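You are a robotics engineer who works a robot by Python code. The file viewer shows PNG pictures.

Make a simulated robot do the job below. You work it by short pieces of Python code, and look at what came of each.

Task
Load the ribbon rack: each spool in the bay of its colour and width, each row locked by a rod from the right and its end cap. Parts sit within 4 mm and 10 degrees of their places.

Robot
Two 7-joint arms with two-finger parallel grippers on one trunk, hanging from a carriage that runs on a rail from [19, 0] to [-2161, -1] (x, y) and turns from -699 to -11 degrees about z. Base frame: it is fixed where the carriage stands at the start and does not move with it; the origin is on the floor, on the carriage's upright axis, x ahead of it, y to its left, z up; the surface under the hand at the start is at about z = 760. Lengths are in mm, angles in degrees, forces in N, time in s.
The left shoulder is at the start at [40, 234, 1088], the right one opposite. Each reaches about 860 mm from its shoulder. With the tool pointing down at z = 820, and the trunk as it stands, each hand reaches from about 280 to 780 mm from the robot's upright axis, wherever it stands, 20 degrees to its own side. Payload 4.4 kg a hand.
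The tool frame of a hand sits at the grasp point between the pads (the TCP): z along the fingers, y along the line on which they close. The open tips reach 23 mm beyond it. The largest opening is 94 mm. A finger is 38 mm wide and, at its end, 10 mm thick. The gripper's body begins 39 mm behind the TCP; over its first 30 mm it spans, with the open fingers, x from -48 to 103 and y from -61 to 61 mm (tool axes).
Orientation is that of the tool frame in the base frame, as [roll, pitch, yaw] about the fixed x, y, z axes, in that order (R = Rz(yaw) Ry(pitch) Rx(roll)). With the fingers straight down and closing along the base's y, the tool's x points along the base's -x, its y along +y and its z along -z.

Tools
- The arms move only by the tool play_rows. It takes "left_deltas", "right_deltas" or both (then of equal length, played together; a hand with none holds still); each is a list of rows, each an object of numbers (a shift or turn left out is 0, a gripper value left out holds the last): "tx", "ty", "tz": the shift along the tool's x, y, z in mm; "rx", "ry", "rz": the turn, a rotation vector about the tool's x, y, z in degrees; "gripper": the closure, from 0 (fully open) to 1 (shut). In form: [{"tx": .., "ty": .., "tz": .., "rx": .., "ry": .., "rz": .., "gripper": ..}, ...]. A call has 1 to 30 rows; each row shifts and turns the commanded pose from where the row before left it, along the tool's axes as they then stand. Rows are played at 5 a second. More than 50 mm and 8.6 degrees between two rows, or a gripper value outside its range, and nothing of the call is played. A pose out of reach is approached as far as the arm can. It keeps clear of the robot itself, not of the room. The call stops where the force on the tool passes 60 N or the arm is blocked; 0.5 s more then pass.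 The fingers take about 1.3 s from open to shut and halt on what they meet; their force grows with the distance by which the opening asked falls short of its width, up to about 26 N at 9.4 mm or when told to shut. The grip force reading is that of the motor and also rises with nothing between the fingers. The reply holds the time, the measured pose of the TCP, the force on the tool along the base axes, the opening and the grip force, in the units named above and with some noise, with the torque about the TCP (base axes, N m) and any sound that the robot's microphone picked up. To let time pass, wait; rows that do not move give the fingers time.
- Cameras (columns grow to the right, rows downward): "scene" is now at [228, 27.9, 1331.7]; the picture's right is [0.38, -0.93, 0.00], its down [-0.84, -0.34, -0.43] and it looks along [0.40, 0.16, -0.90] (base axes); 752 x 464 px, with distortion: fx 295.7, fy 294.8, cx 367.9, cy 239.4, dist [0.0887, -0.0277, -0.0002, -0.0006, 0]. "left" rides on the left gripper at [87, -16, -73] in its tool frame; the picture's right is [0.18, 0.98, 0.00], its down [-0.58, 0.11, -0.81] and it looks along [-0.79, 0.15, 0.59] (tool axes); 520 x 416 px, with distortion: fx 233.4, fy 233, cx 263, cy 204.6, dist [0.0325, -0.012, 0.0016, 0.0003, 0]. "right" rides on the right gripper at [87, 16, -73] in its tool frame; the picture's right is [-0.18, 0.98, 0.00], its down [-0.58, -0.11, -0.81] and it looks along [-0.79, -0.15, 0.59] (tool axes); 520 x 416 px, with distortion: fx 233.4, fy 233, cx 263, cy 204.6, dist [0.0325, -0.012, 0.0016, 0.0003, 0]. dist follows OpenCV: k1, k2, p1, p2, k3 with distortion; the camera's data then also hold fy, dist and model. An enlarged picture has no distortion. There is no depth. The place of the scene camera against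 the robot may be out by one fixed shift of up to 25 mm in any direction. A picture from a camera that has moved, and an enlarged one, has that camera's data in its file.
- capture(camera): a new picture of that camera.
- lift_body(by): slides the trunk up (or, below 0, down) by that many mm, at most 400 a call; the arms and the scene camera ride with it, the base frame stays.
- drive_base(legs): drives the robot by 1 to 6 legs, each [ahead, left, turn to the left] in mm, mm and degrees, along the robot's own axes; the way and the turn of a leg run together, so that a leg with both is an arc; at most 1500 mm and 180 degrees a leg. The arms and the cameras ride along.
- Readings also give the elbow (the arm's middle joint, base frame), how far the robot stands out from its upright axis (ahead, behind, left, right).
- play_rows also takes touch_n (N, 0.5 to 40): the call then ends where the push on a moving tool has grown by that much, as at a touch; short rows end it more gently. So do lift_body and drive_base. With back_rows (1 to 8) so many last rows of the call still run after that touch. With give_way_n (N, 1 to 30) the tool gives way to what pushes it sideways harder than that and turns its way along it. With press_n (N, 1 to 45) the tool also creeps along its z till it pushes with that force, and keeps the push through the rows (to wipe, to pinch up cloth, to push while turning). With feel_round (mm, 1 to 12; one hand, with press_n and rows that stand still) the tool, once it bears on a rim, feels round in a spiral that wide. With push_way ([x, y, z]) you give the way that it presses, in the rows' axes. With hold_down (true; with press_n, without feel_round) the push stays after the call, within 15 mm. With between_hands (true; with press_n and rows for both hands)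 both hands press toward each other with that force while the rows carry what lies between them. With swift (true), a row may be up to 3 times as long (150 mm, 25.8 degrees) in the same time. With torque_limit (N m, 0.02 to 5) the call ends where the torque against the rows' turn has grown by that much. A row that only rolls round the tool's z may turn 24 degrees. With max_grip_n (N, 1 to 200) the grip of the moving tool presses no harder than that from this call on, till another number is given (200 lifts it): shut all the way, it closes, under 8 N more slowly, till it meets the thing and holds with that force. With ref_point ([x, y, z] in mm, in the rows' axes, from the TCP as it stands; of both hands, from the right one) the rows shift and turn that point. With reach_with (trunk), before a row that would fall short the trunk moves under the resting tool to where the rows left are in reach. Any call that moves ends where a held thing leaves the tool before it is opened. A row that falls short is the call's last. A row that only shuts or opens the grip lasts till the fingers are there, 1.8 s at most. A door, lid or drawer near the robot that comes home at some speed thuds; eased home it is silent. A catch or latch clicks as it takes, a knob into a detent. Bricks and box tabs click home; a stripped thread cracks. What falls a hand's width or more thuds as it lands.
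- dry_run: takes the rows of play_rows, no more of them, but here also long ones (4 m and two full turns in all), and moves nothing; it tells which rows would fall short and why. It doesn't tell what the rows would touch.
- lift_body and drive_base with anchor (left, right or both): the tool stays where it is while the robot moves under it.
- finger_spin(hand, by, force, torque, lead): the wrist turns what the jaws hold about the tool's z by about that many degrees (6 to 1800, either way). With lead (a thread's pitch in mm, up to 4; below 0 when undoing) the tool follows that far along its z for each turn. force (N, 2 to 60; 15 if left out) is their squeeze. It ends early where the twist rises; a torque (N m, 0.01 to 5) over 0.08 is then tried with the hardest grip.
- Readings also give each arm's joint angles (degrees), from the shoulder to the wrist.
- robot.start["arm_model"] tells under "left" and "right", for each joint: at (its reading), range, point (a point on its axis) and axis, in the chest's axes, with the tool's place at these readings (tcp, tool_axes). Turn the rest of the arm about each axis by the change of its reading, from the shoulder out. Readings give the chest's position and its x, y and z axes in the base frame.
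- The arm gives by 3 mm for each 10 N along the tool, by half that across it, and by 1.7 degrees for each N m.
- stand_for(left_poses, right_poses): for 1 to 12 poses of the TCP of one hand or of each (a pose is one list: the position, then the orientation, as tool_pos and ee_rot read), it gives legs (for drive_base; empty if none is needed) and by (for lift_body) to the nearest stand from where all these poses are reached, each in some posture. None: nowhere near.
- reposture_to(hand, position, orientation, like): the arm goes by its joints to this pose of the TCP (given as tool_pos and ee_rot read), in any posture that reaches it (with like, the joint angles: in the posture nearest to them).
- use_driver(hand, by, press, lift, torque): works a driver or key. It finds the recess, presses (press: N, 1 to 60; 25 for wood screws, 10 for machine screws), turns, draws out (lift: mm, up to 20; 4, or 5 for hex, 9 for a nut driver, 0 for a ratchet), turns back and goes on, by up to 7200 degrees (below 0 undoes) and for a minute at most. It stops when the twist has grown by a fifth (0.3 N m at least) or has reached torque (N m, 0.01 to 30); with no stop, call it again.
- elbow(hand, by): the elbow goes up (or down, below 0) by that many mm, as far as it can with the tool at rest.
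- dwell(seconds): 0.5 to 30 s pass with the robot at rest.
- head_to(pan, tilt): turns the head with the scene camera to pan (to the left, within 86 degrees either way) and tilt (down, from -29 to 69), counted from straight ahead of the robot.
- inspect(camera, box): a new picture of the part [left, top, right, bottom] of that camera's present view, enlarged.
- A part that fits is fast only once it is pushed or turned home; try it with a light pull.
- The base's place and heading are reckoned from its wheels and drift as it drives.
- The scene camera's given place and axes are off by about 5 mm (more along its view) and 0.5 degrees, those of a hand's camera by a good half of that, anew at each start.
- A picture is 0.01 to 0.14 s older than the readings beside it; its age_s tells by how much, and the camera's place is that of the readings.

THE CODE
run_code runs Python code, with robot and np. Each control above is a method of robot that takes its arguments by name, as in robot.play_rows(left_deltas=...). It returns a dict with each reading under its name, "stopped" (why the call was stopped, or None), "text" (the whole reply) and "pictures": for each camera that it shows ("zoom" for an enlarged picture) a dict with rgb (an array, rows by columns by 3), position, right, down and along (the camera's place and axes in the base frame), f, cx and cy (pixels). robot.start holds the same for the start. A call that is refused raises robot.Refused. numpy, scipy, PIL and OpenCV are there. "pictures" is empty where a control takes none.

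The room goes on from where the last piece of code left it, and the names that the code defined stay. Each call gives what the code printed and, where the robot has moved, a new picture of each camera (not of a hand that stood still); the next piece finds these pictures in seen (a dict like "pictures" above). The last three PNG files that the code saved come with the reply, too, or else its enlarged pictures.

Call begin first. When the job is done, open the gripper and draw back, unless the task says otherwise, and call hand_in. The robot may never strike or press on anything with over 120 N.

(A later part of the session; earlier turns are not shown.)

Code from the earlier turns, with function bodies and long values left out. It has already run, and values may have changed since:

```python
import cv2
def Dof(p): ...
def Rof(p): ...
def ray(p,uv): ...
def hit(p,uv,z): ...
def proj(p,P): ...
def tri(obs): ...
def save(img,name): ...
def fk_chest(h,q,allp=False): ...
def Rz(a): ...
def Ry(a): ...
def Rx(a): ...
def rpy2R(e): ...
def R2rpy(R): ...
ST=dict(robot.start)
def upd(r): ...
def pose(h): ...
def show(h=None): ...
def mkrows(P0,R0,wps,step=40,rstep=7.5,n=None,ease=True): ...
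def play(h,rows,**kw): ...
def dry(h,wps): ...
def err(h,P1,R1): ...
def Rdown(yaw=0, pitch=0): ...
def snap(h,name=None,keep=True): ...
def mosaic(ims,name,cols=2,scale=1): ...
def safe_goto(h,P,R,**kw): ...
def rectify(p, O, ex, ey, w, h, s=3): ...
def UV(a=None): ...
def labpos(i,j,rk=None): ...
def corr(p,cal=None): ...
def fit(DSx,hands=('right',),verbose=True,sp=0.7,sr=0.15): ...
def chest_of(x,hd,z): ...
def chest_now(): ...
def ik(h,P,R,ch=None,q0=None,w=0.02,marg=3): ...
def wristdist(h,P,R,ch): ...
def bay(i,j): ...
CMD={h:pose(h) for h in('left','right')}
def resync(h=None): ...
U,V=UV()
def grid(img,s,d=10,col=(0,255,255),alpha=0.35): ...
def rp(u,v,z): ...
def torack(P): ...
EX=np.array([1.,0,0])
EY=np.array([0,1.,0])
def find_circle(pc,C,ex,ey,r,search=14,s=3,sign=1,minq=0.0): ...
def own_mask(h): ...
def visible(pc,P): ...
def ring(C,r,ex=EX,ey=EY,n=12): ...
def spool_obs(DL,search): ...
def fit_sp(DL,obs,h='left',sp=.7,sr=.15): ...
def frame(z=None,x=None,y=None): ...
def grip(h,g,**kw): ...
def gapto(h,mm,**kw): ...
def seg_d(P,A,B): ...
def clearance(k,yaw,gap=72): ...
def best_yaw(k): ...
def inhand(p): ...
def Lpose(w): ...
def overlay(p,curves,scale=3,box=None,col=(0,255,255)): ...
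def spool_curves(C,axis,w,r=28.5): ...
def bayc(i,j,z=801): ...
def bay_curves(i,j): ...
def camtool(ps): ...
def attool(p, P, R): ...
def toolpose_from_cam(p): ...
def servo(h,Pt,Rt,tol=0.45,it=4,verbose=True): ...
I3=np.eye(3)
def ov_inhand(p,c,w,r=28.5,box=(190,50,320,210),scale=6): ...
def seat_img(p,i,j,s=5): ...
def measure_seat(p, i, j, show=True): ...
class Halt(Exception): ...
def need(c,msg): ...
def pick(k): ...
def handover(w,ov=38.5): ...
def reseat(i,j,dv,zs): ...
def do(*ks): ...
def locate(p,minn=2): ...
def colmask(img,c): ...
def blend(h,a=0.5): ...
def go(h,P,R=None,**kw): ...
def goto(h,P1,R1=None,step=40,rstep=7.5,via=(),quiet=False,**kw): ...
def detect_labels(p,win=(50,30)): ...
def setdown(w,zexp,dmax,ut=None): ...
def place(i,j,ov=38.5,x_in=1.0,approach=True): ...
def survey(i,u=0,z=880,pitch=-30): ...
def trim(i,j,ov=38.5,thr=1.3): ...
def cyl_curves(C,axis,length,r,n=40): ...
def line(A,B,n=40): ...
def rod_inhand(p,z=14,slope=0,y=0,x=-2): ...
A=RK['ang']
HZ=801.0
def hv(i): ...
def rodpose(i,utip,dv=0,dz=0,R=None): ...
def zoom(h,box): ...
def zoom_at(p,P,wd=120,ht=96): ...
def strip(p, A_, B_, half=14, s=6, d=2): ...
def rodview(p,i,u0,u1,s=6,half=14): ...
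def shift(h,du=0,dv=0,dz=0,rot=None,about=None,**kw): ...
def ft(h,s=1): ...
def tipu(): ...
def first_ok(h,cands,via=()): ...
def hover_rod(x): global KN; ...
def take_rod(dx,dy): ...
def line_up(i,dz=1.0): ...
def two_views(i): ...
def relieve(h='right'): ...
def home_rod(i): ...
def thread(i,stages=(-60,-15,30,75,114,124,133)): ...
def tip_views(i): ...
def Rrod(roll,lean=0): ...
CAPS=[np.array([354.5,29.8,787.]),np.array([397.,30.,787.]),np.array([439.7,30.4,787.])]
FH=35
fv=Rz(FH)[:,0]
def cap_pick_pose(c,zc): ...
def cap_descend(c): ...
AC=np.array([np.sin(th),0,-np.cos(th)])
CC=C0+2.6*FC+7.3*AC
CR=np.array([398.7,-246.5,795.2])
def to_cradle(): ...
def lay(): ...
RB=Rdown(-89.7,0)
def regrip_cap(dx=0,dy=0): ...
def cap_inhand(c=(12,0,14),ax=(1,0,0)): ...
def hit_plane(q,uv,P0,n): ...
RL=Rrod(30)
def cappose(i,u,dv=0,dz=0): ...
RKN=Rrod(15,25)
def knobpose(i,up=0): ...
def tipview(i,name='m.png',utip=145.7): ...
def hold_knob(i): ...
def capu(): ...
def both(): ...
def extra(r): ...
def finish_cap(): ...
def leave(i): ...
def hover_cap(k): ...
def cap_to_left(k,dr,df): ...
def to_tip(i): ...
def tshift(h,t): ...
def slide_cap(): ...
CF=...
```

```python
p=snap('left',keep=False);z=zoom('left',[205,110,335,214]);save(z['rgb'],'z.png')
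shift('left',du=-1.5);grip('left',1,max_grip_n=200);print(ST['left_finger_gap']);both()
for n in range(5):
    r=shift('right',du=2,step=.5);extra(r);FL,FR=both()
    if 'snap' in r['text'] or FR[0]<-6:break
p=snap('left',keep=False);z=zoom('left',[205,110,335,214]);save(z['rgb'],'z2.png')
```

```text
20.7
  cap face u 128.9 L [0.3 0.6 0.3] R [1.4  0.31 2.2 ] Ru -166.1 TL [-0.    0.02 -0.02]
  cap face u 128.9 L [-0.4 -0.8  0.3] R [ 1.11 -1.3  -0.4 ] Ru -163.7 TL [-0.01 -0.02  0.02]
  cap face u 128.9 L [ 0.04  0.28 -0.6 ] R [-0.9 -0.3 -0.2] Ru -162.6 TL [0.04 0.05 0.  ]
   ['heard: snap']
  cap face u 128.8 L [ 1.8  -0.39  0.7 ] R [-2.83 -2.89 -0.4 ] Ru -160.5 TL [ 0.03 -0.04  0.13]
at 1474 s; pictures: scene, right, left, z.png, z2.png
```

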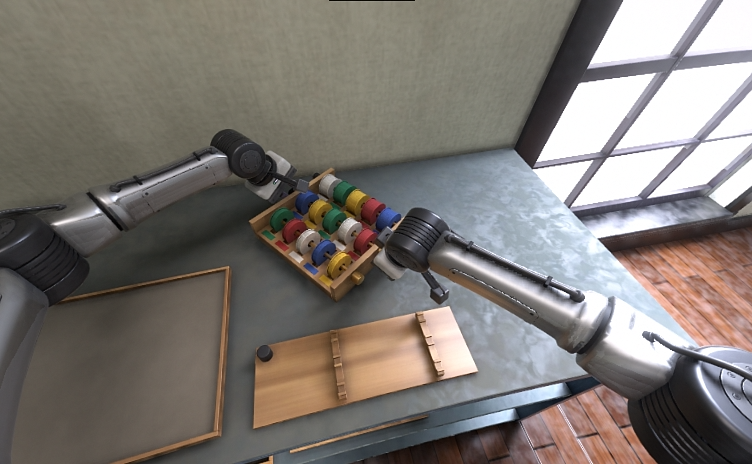

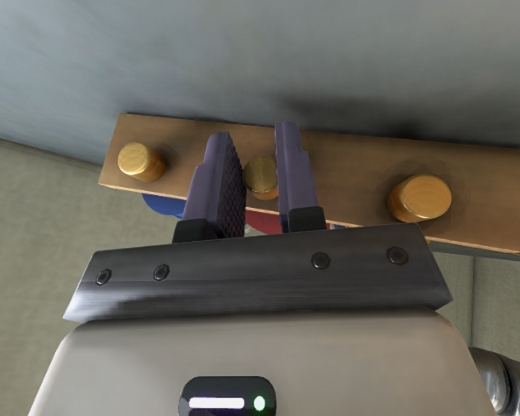

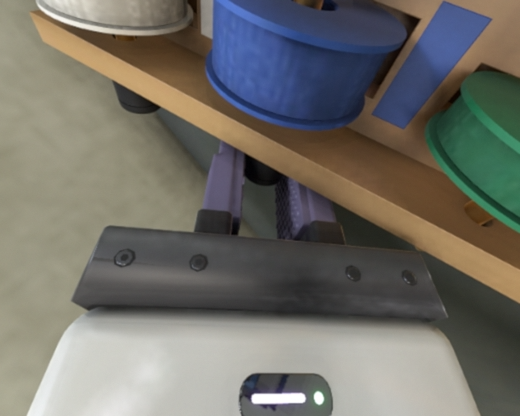

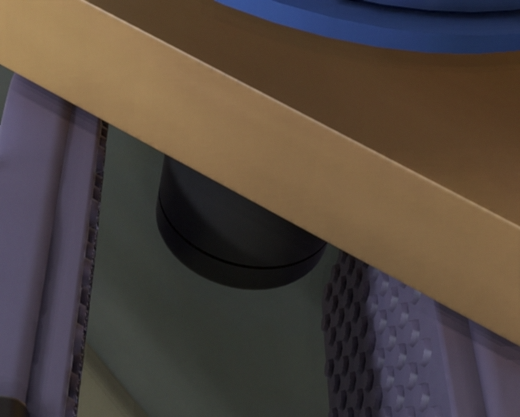

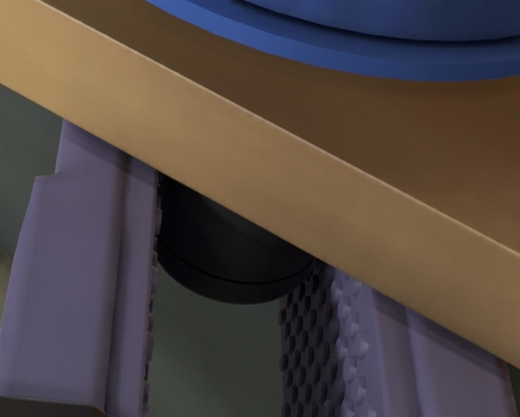

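```python
def gentle_test():
    gapto('left',34);shift('left',du=2);F=relieve('right');u0=torack(pose('right')[0])[0]
    for n in range(8):
        if F[0]>2.5:break
        r=shift('right',du=-.8,step=.4);extra(r);F,T=ft('right')
    print('  pull %.1f N, moved %.1f'%(F[0],torack(pose('right')[0])[0]-u0));ok=F[0]>2.5
    for n in range(8):
        if F[0]<-.8:break
        r=shift('right',du=.8,step=.4);extra(r);F,T=ft('right')
    return ok
def leave(i):
    gapto('right',36);P,R=CMD['right'];n=Rrod(15)[:,2];go('right',P-45*n-4*U,R,step=6)
    P,R=CMD['left'];go('left',P-55*R[:,2]+3*U,R,step=6)
    go('left',rp(135,hv(i)-75,880),Rdown(A-90,0),via=[(rp(150,hv(i)-70,885),Rrod(20))])
    p=snap('left',keep=False);zz=zoom_at(p,rp(135,hv(i),HZ),100,80);save(rodview(zz,i,110,170,14,16),'m2.png')
    go('left',[600,200,920],Rdown(-40,0),via=[(rp(135,hv(i)-85,915),Rdown(A-90,0))])
try:
    need(gentle_test(),'not fast');leave(1);hover_cap(2)
except Halt as e:print('HALT',e)
```

```text
right at [-160.17   35.79  810.9 ] F(u,v,z) [-0.24 -0.18  0.  ] T [-0.02 -0.09 -0.01] gap 20.6
  right at [-160.17   35.79  810.9 ] F(u,v,z) [-0.06 -0.42 -0.3 ] T [ 0.   -0.05  0.01] gap 20.6
  right at [-160.63   35.57  810.9 ] F(u,v,z) [ 1.64 -0.51  0.6 ] T [-0.   -0.01 -0.02] gap 20.6
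  right at [-160.67   35.79  810.9 ] F(u,v,z) [ 4.68  0.28 -0.1 ] T [ 0.02 -0.02  0.  ] gap 20.6
  pull 4.7 N, moved -0.5
  right at [-160.71   35.51  810.9 ] F(u,v,z) [ 2.14 -0.51  0.4 ] T [-0.02  0.02 -0.02] gap 20.6
  right at [-160.63   35.57  810.9 ] F(u,v,z) [ 0.16 -0.88  0.  ] T [ 0.04  0.03 -0.04] gap 20.6
  right at [-160.63   35.57  810.9 ] F(u,v,z) [ 0.8  0.6 -0.4] T [-0.01  0.02 -0.04] gap 20.6
  right at [-158.91   35.62  809.9 ] F(u,v,z) [-1.8  -0.11 -0.2 ] T [-0.   -0.01  0.  ] gap 20.6
  up = 0.70 V + 0.72 Z
right [428.   23.1 819.5] [179.8 -54.7  35.1] F [-0.2 -0.1  0. ] gap 33.7 gf 0.2 q [  86.   -9. -106.  110.   28.  -48. -105.]
at 1507 s; pictures: scene, right, left, m2.png, m.png
```

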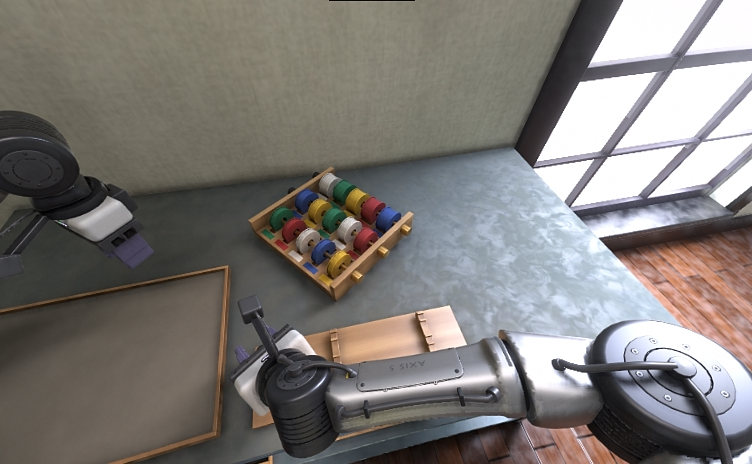

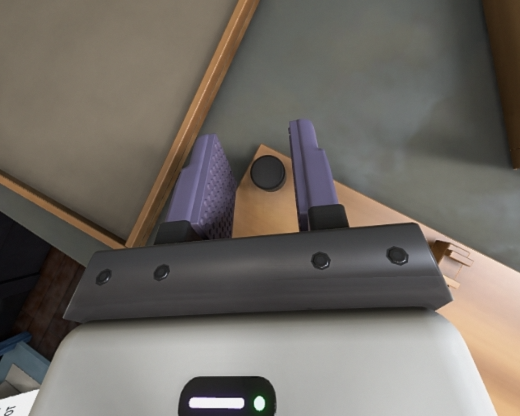

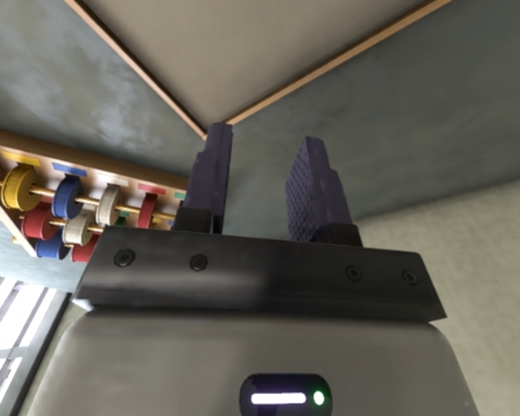

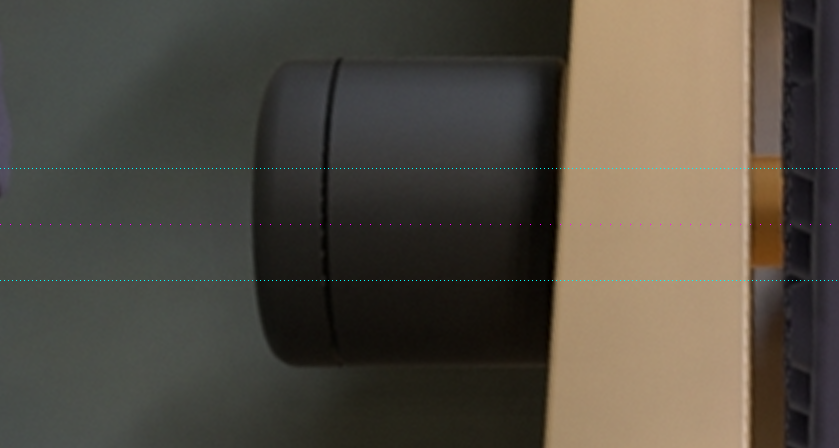

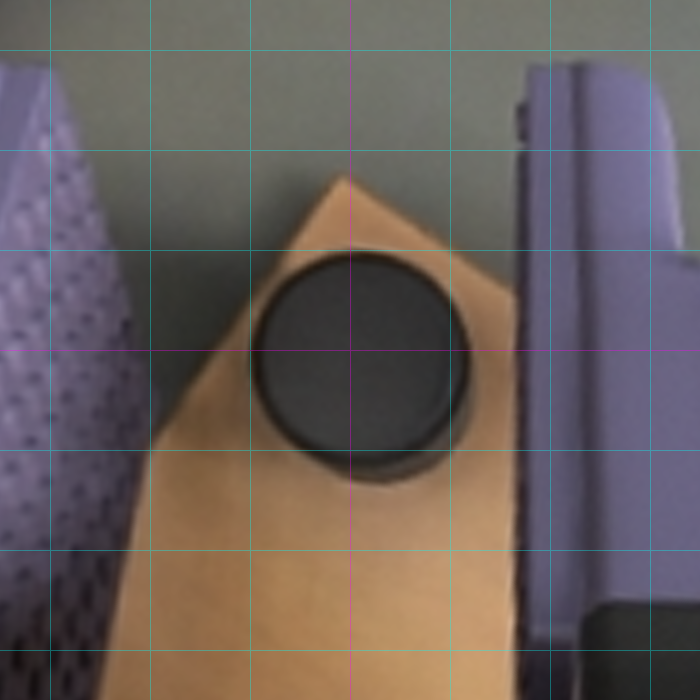

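```python
try: cap_to_left(2,1.0,-.3)
except Halt as e:print('HALT',e)
```

```text
shift [ 1.31 -1.1   0.  ]
True corner z 768.2349558507439
right [429.9  21.1 796.7] [179.8 -54.7  35.1] F [-0.4 -0.4  0.6] gap 21.5 gf 13.9 q [  84.   -9. -107.  108.   24.  -47. -105.]
right [427.7  21.5 866.3] [179.8 -54.7  35.1] F [-0.5  0.9  0.4] gap 21.5 gf 14.4 q [  93.   -8. -102.  112.   34.  -48. -106.]
True cap centre [ 400.97 -246.28  796.91] [-0.3, 0.0, 0.7]
left [ 400.5 -258.9  837.6] [179.9  -0.1  90.5] F [0.6 0.  0.4] gap 35.3 gf 0.1 q [ 81.  22. -83. 106.  83. -96.  31.]
at 1535 s; pictures: scene, right, left, m0.png, m.png
```

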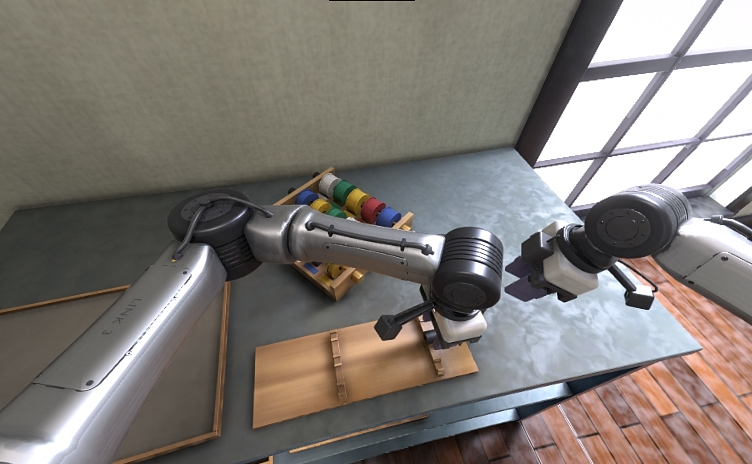

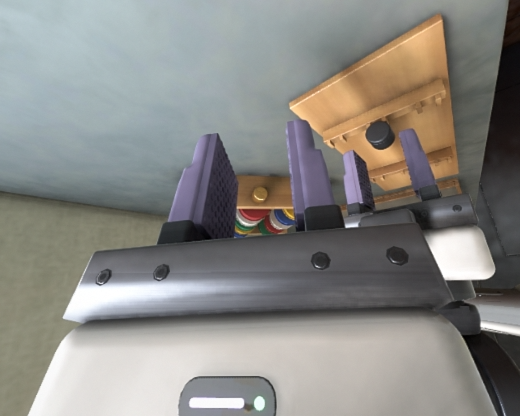

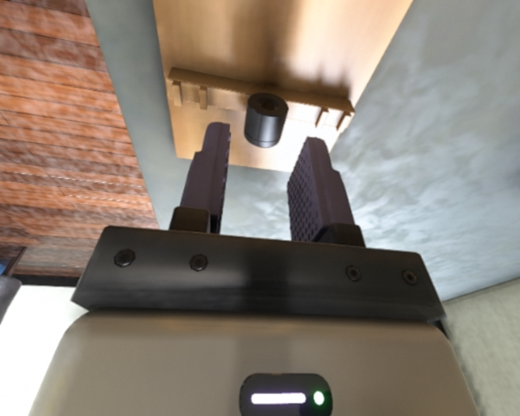

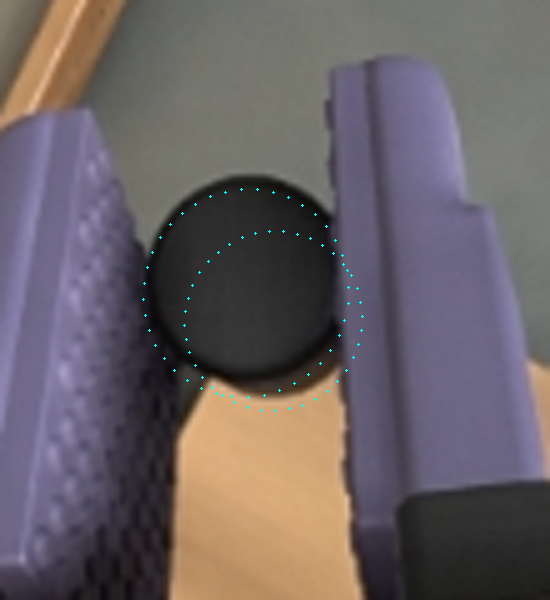

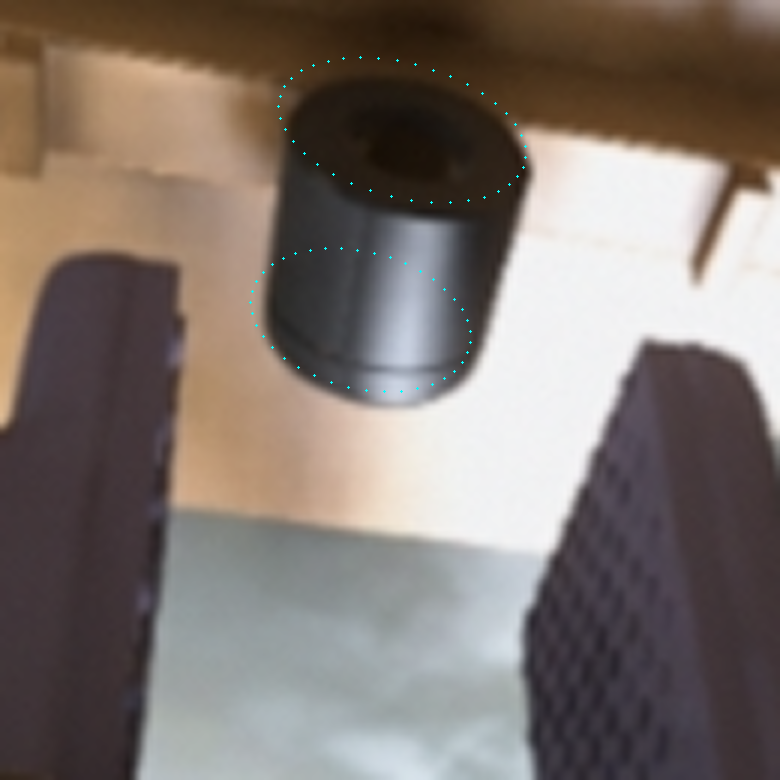

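```python
try:
    regrip_cap(-1.0,-1.6);im,qc=cap_inhand(CF-[10,0,0]);save(im[200:,150:900],'m0.png');qc=to_tip(0)
except Halt as e:print('HALT',e)
```

```text
left [ 398.2 -260.4  809.7] [179.9  -0.2  90.5] F [0.2 0.7 0. ] gap 21.5 gf 26.5 q [ 79.  22. -85. 106.  80. -94.  31.]
  left at [174.33 -47.86 811.9 ] F(u,v,z) [-0.63  1.16 -0.8 ] T [ 0.02 -0.02 -0.02] gap 21.5
at 1555 s; pictures: scene, right, left, m0.png, m2.png, m.png
```

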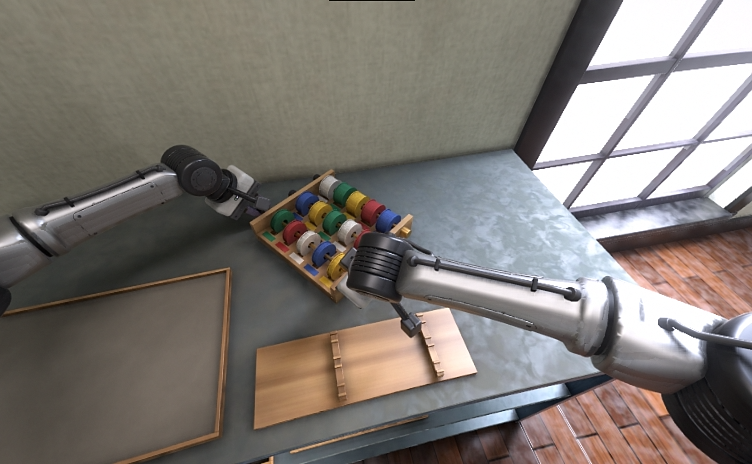

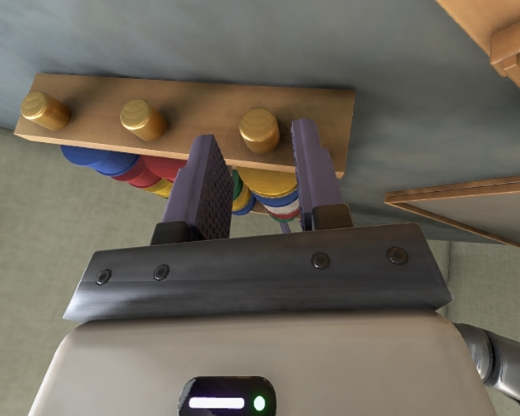

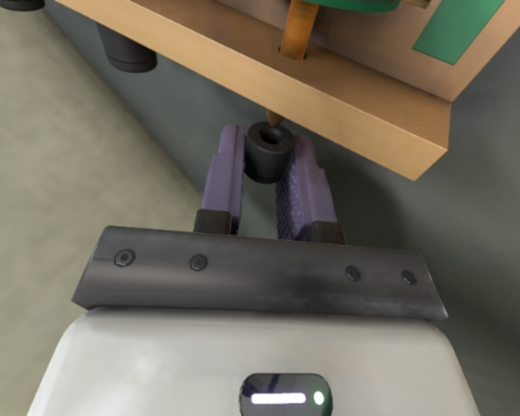

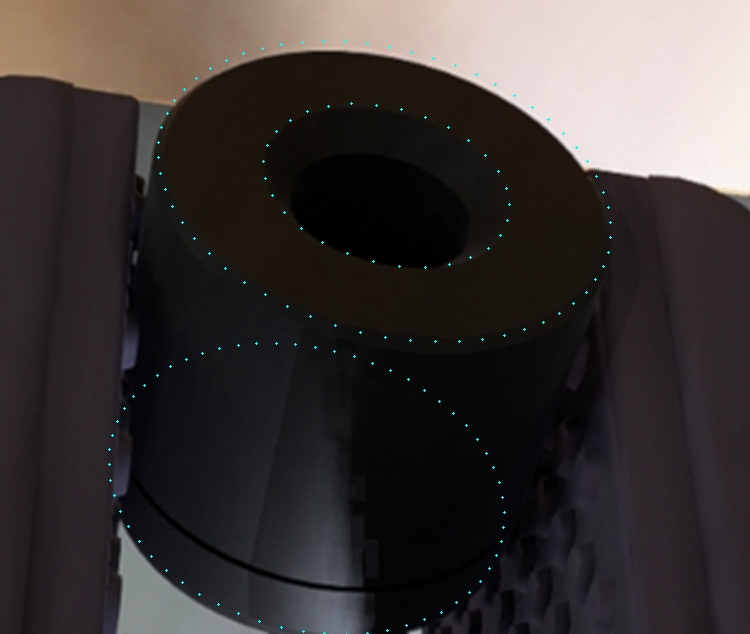

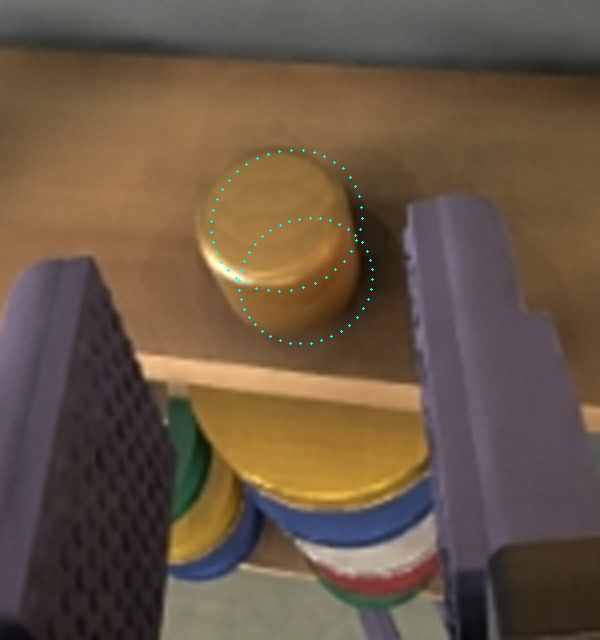

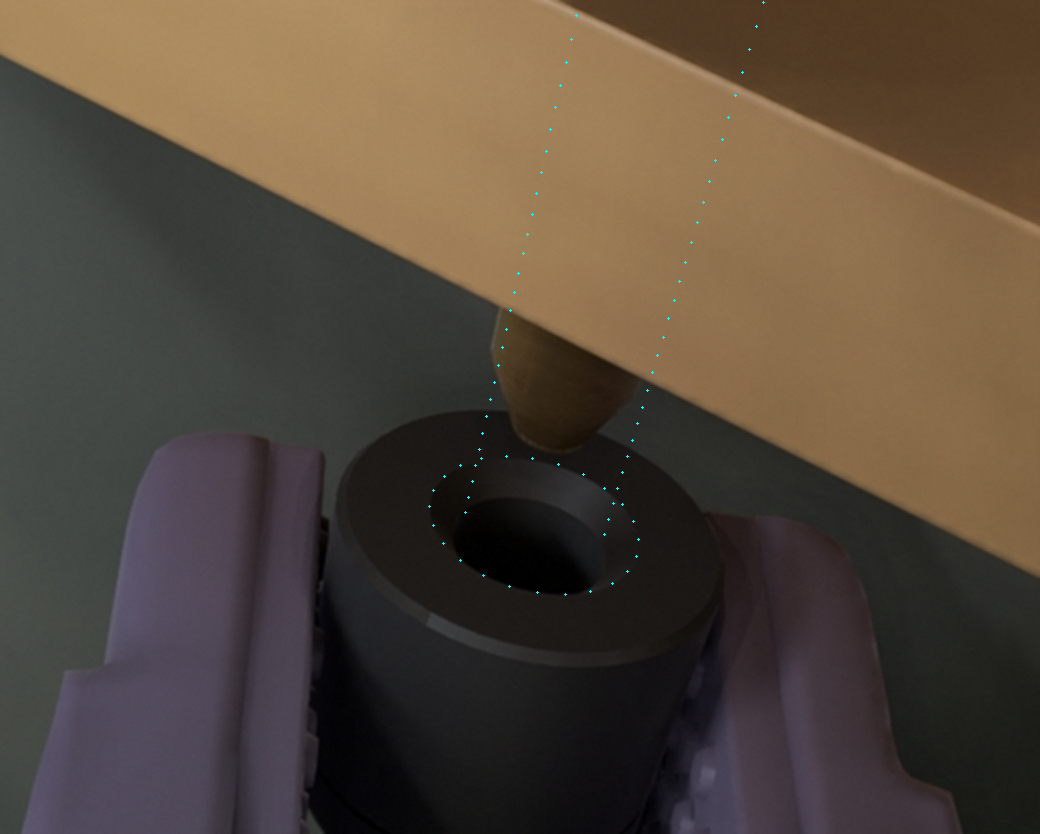

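```python
try:
    print(hit_plane(qc,np.array([[554,429]])/2,CF+[5.6,0,0],EX)[0]-CF)
    tshift('left',[0,-.3,1.0]);hold_knob(0);qc=tipview(0)
    ok=slide_cap();print(ok);need(ok,'no snap')
    r=shift('left',du=-1.5,step=.5);extra(r);FL,FR=both();shift('left',du=np.clip(FL[0]/2.2,0,3));both()
    need(gentle_test(),'not fast');leave(0)
except Halt as e:print('HALT',e)
```

```text
[ 5.6  -0.11  0.71]
  right at [-160.02  -45.75  809.4 ] F(u,v,z) [0.74 0.18 0.2 ] T [0.   0.01 0.04] gap 20.5
True
  right at [-159.96  -45.83  809.4 ] F(u,v,z) [-0.36 -0.02  1.2 ] T [0.   0.01 0.  ] gap 20.5
  cap face u 147.9 L [ 0.58  0.56 -0.2 ] R [-1.48  0.13  0.7 ] Ru -159.9 TL [-0.01  0.   -0.02]
  cap face u 143.9 L [-0.44 -0.08 -0.2 ] R [ 0.38  0.16 -0.1 ] Ru -159.9 TL [-0.03 -0.01  0.  ]
  cap face u 140.6 L [-0.32 -0.24 -0.1 ] R [0.02 0.64 0.  ] Ru -160.0 TL [0.   0.   0.03]
  cap face u 137.1 L [0.04 0.28 0.4 ] R [-0.06  0.08  1.  ] Ru -160.0 TL [0.   0.   0.03]
  cap face u 133.4 L [-0.02 -0.14  0.  ] R [ 0.1 -0.3 -1.3] Ru -160.0 TL [-0.03  0.02 -0.03]
   ['heard: snap']
  cap face u 130.6 L [ 5.12  0.36 -1.3 ] R [-5.56 -0.45  0.9 ] Ru -160.4 TL [ 0.04 -0.02  0.  ]
True
  cap face u 130.4 L [ 8.22  1.08 -0.8 ] R [-5.86 -0.05  0.8 ] Ru -161.0 TL [-0.02  0.04  0.  ]
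  cap face u 132.6 L [3.36 0.04 0.  ] R [-4.26 -0.84 -0.3 ] Ru -160.4 TL [ 0.   -0.02 -0.03]
  right at [-160.35  -43.49  809.4 ] F(u,v,z) [-2.34  0.61  0.6 ] T [ 0.   -0.05 -0.01] gap 20.5
  right at [-160.39  -43.77  809.4 ] F(u,v,z) [ 0.78 -1.04 -0.1 ] T [-0.01 -0.06  0.01] gap 20.5
  right at [-161.1   -45.31  809.9 ] F(u,v,z) [1.02 0.14 0.2 ] T [ 0.04 -0.06 -0.03] gap 20.5
  right at [-161.12  -45.45  809.9 ] F(u,v,z) [3.42 0.46 0.8 ] T [-0.01 -0.05 -0.08] gap 20.5
  pull 3.4 N, moved -0.8
  right at [-161.15  -45.1   809.9 ] F(u,v,z) [0.42 0.44 0.1 ] T [-0.02 -0.02  0.02] gap 20.5
  right at [-161.02  -45.75  810.  ] F(u,v,z) [-0.22 -0.04  0.2 ] T [-0.02 -0.04 -0.01] gap 20.5
  right at [-161.13  -43.95  809.5 ] F(u,v,z) [-0.18 -0.76  0.3 ] T [ 0.02 -0.05  0.03] gap 20.5
  right at [-161.07  -44.03  809.5 ] F(u,v,z) [-2.36 -1.03  0.5 ] T [ 0.01 -0.    0.01] gap 20.5
  up = 0.69 V + 0.72 Z
at 1607 s; pictures: scene, right, left, m.png, m2.png
```

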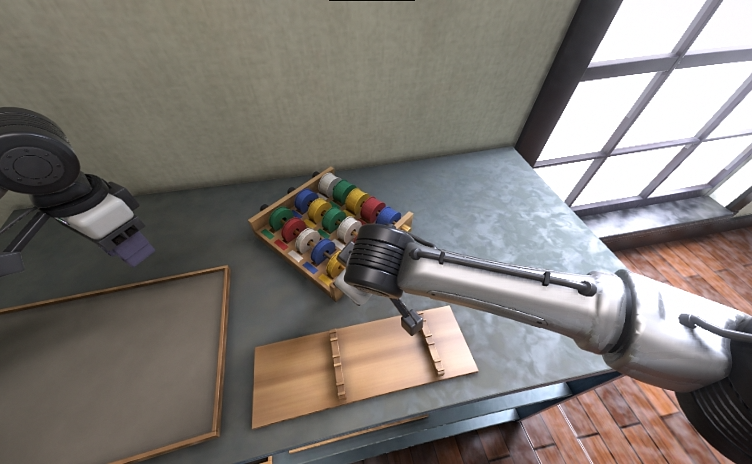

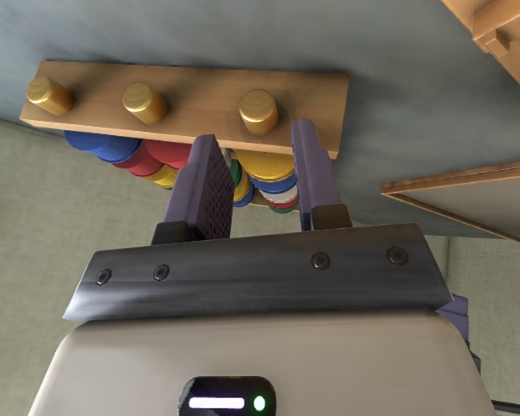

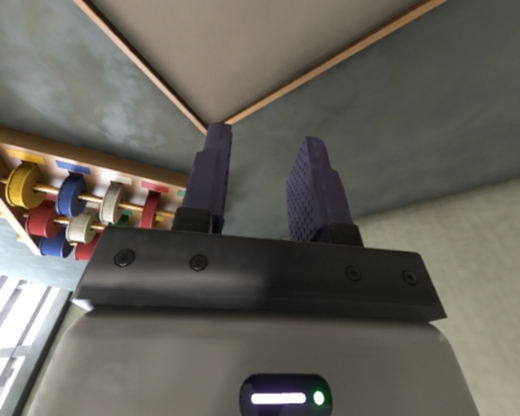

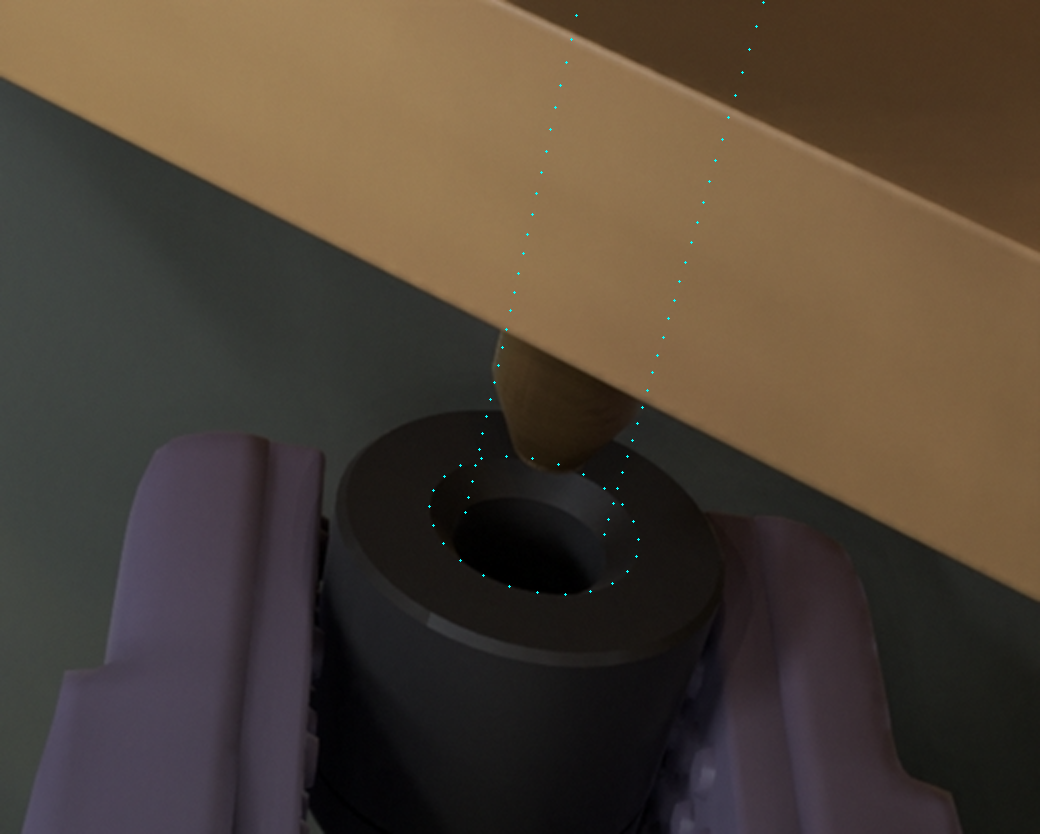

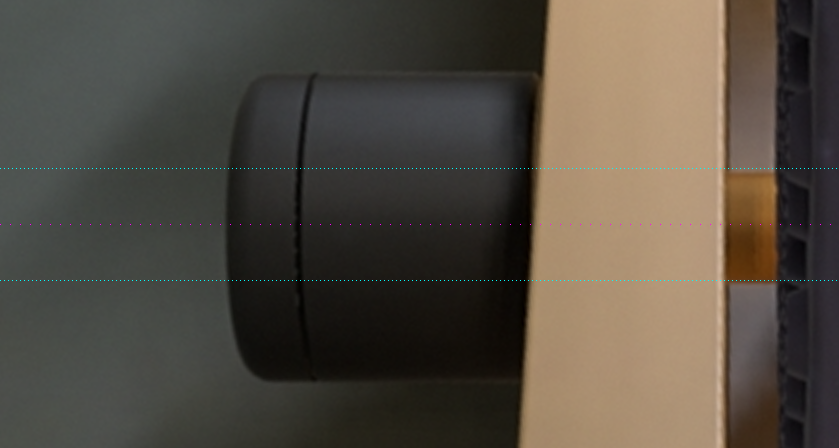

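```python
P,R=CMD['right'];go('right',[400,-400,930],Rdown(-20,0),via=[(P+[0,0,50],R)]);gapto('right',94)
go('left',[540,40,950],Rdown(-50,0));gapto('left',94)
upd(robot.lift_body(by=1086-ST['chest position'][2]));upd(robot.drive_base(legs=[[0,0,24.7-ST['robot x, y, heading'][2]]]));resync();show()
upd(robot.head_to(pan=-15,tilt=55))
out=[survey(i) for i in(0,1,2)]
for o in out:print(o[2],o[3])
mosaic([o[1] for o in out[::-1]],'m.png',1)
```

```text
left [ 225.1  482.4 1008.8] [ 179.9   -0.1 -167.6] F [-0.1  0.2 -0.4] gap 93.9 gf 0.0 q [  80.   72.  -62.  125.   98. -107.   41.]
right [548.3 152.8 989.6] [ 179.7    0.3 -138.1] F [-0.5  1.3 -0.5] gap 94.0 gf 0.1 q [102.  26. -97.  92. 101. -88.  48.]
base [13.1, 4.3, 24.8] chest [15.1, 0.5, 1081.2] t 1618.6 stopped None
[np.float64(4.5), np.float64(-2.25), np.float64(-0.75), np.float64(0.5), np.float64(-1.0)] (6, array([-1.44, -0.95, -0.1 , -0.01,  0.  , -0.06]), np.float64(0.09947798477757223))
[np.float64(-0.25), np.float64(-2.0), np.float64(-2.0), np.float64(-0.25), np.float64(0.0)] (6, array([ 0.07, -0.3 , -1.39, -0.  , -0.02,  0.11]), np.float64(0.17793768592548098))
[np.float64(-2.5), np.float64(1.0), np.float64(-2.0), np.float64(0.25), np.float64(-2.0)] (4, array([-0.36,  0.78, -0.41,  0.01, -0.02,  0.22]), np.float64(0.1032803152659206))
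at 1627 s; pictures: scene, right, left, m.png
```

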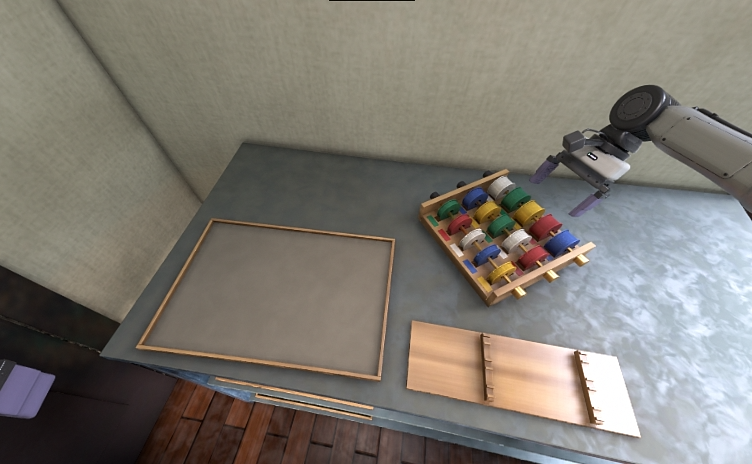

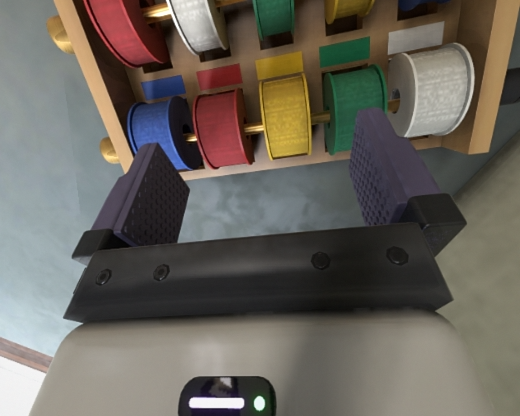

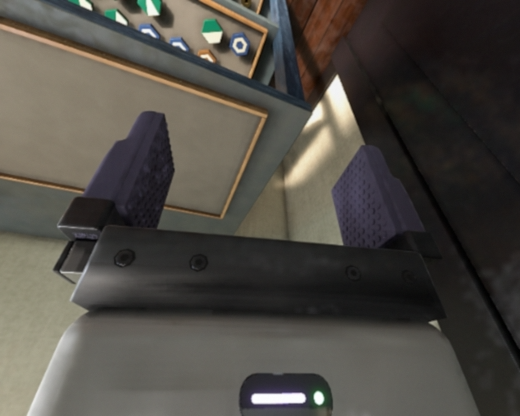

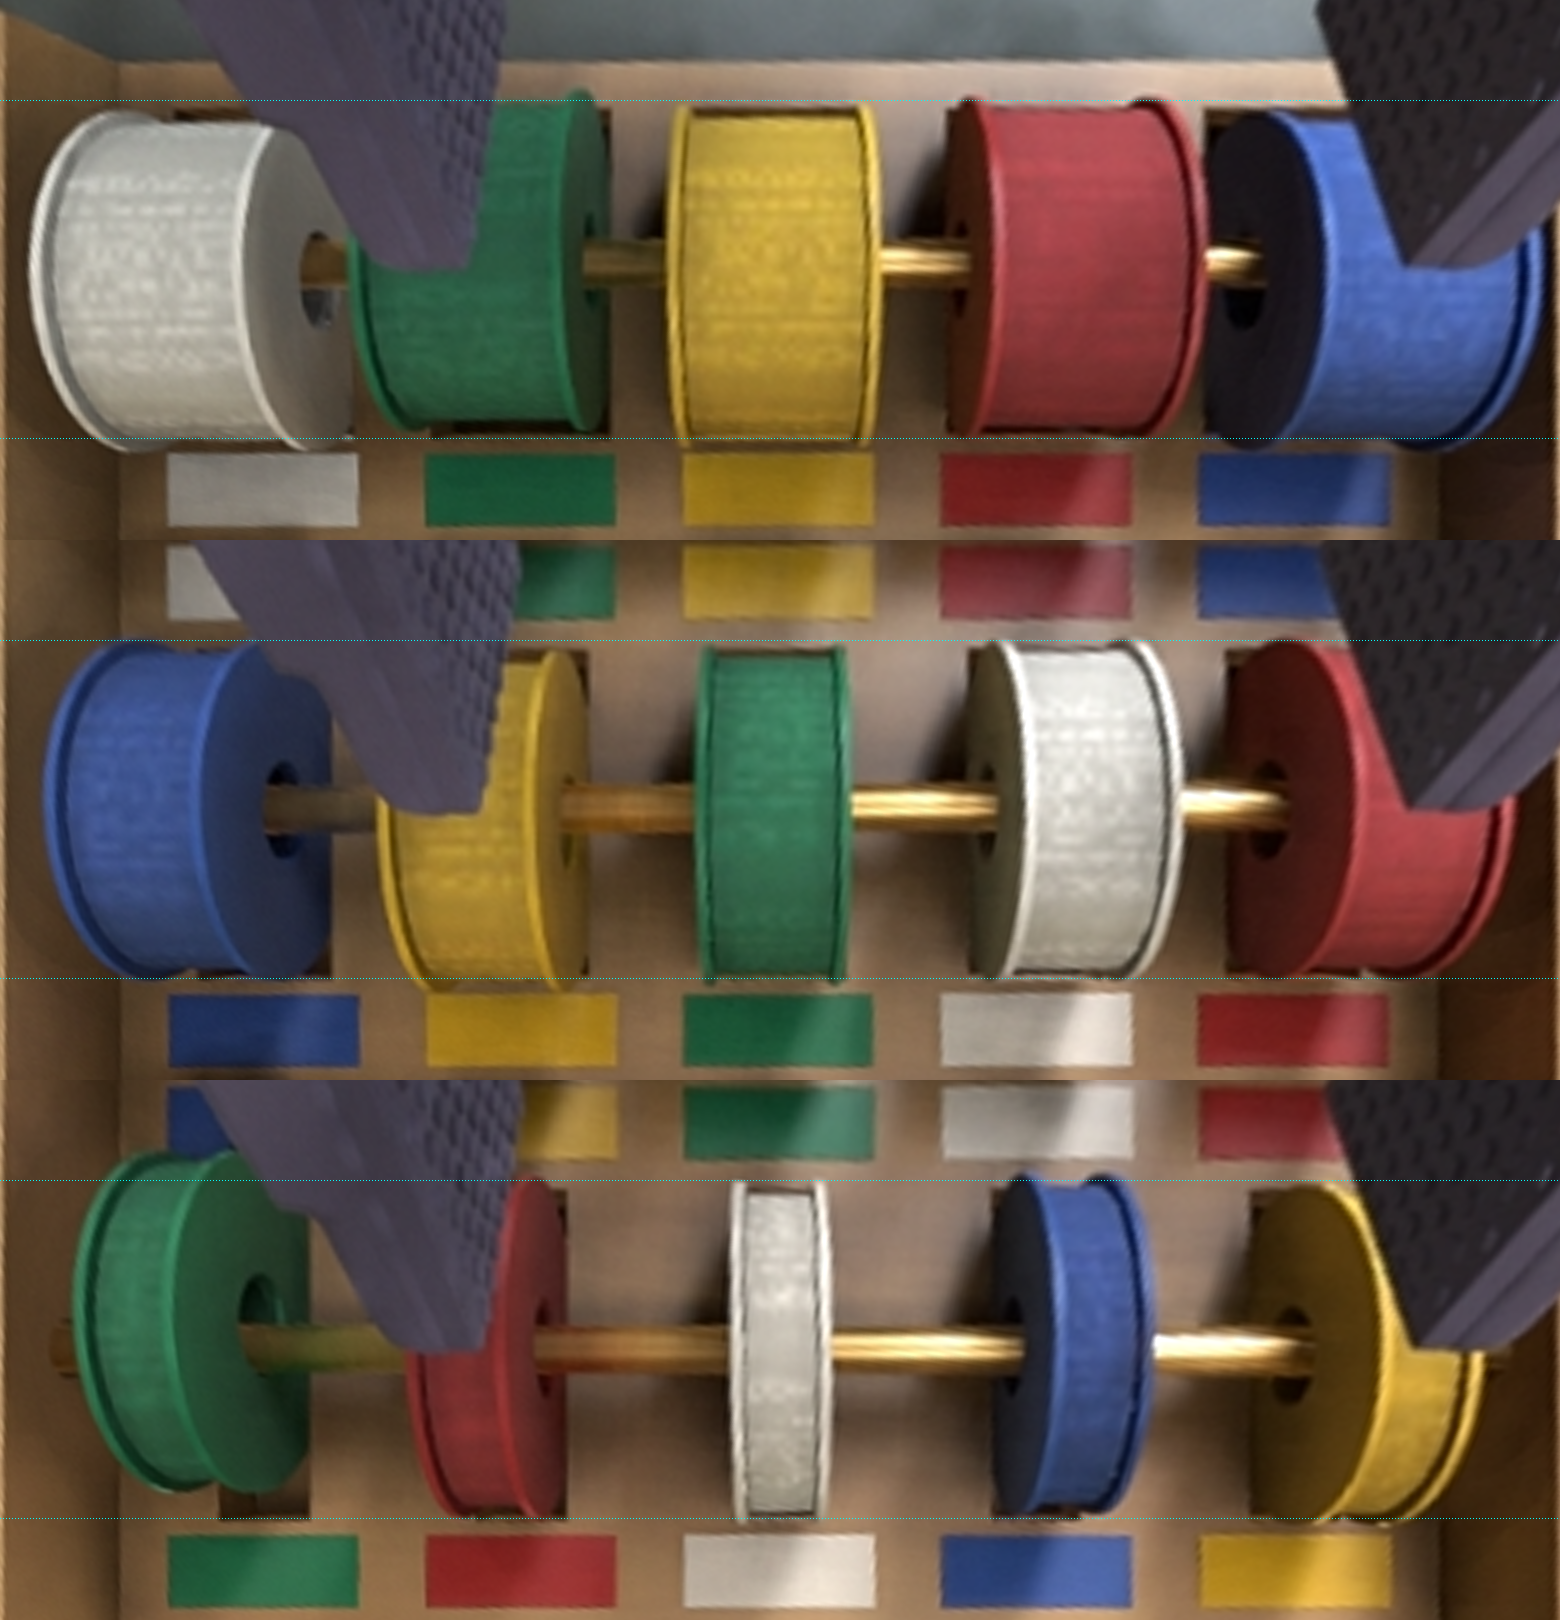

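```python
def reseat(i,j,dv,zs):
    w=14+8*i
    grip('right',1,max_grip_n=14);need(abs(ST['right_finger_gap']-w)<2,'regrip gap')
    P,R=CMD['right'];go('right',P+[0,0,1.5]-dv*V,R,step=1)
    return setdown(w,zs,7)
try: trim(0,0)
except Halt as e:print('HALT',e)
```

```text
(0, 0) offset 4.40 tool v -40.96
  seated z 838.9 u 92.10
(0, 0) offset 0.65 tool v -45.30
 after lift 0.90
at 1644 s; pictures: scene, right
```

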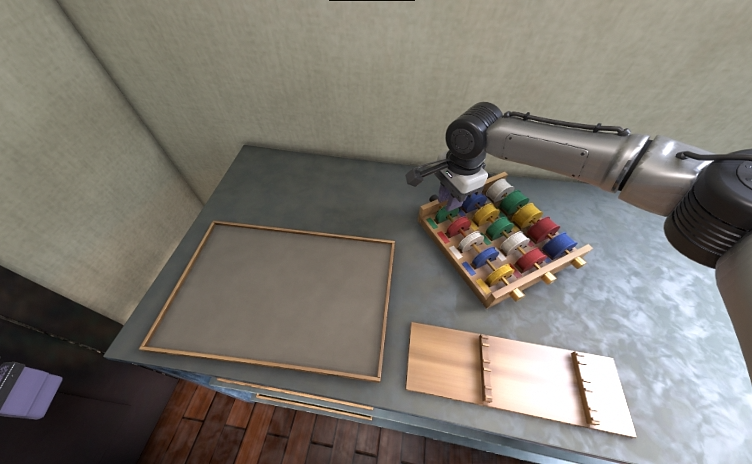

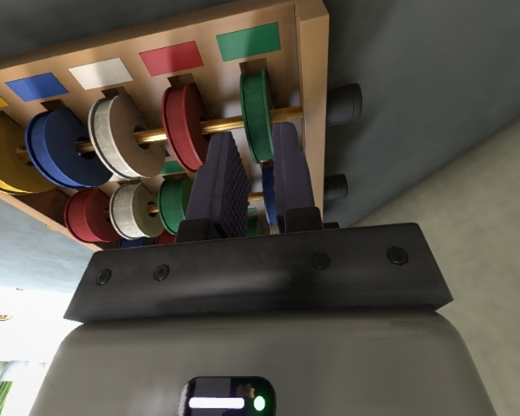

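```python
P,R=CMD['right'];go('right',P+[0,0,35],R);gapto('right',94);upd(robot.dwell(seconds=10))
out=[survey(i,u=8,z=900,pitch=-28) for i in(0,1,2)]
for o in out:print([float(x) for x in o[2]],o[3][0])
mosaic([cv2.resize(o[1],None,fx=.8,fy=.8,interpolation=cv2.INTER_AREA) for o in out[::-1]],'m.png',1)
ims=[]
for u,uc in((120,135),(-150,-135)):
    first_ok('right',[(rp(u,v,900),Rdown(A-90,pt)) for v,pt in((30,-12),(10,-5),(-10,0))])
    p=snap('right',keep=False);z=zoom('right',[170,0,370,235]);q=corr(z)
    ims.append(rectify(q,rp(uc,38.5,800.3),-U,-V,70,220,4))
mosaic(ims,'m2.png',2)
```

```text
[0.5, 0.25, -0.75, 0.5, -1.25] 6
[-0.25, -2.25, -2.25, -0.5, -1.75] 6
[-2.5, 1.0, -1.0, 0.0, -2.25] 5
at 1666 s; pictures: scene, right, m.png, m2.png
```

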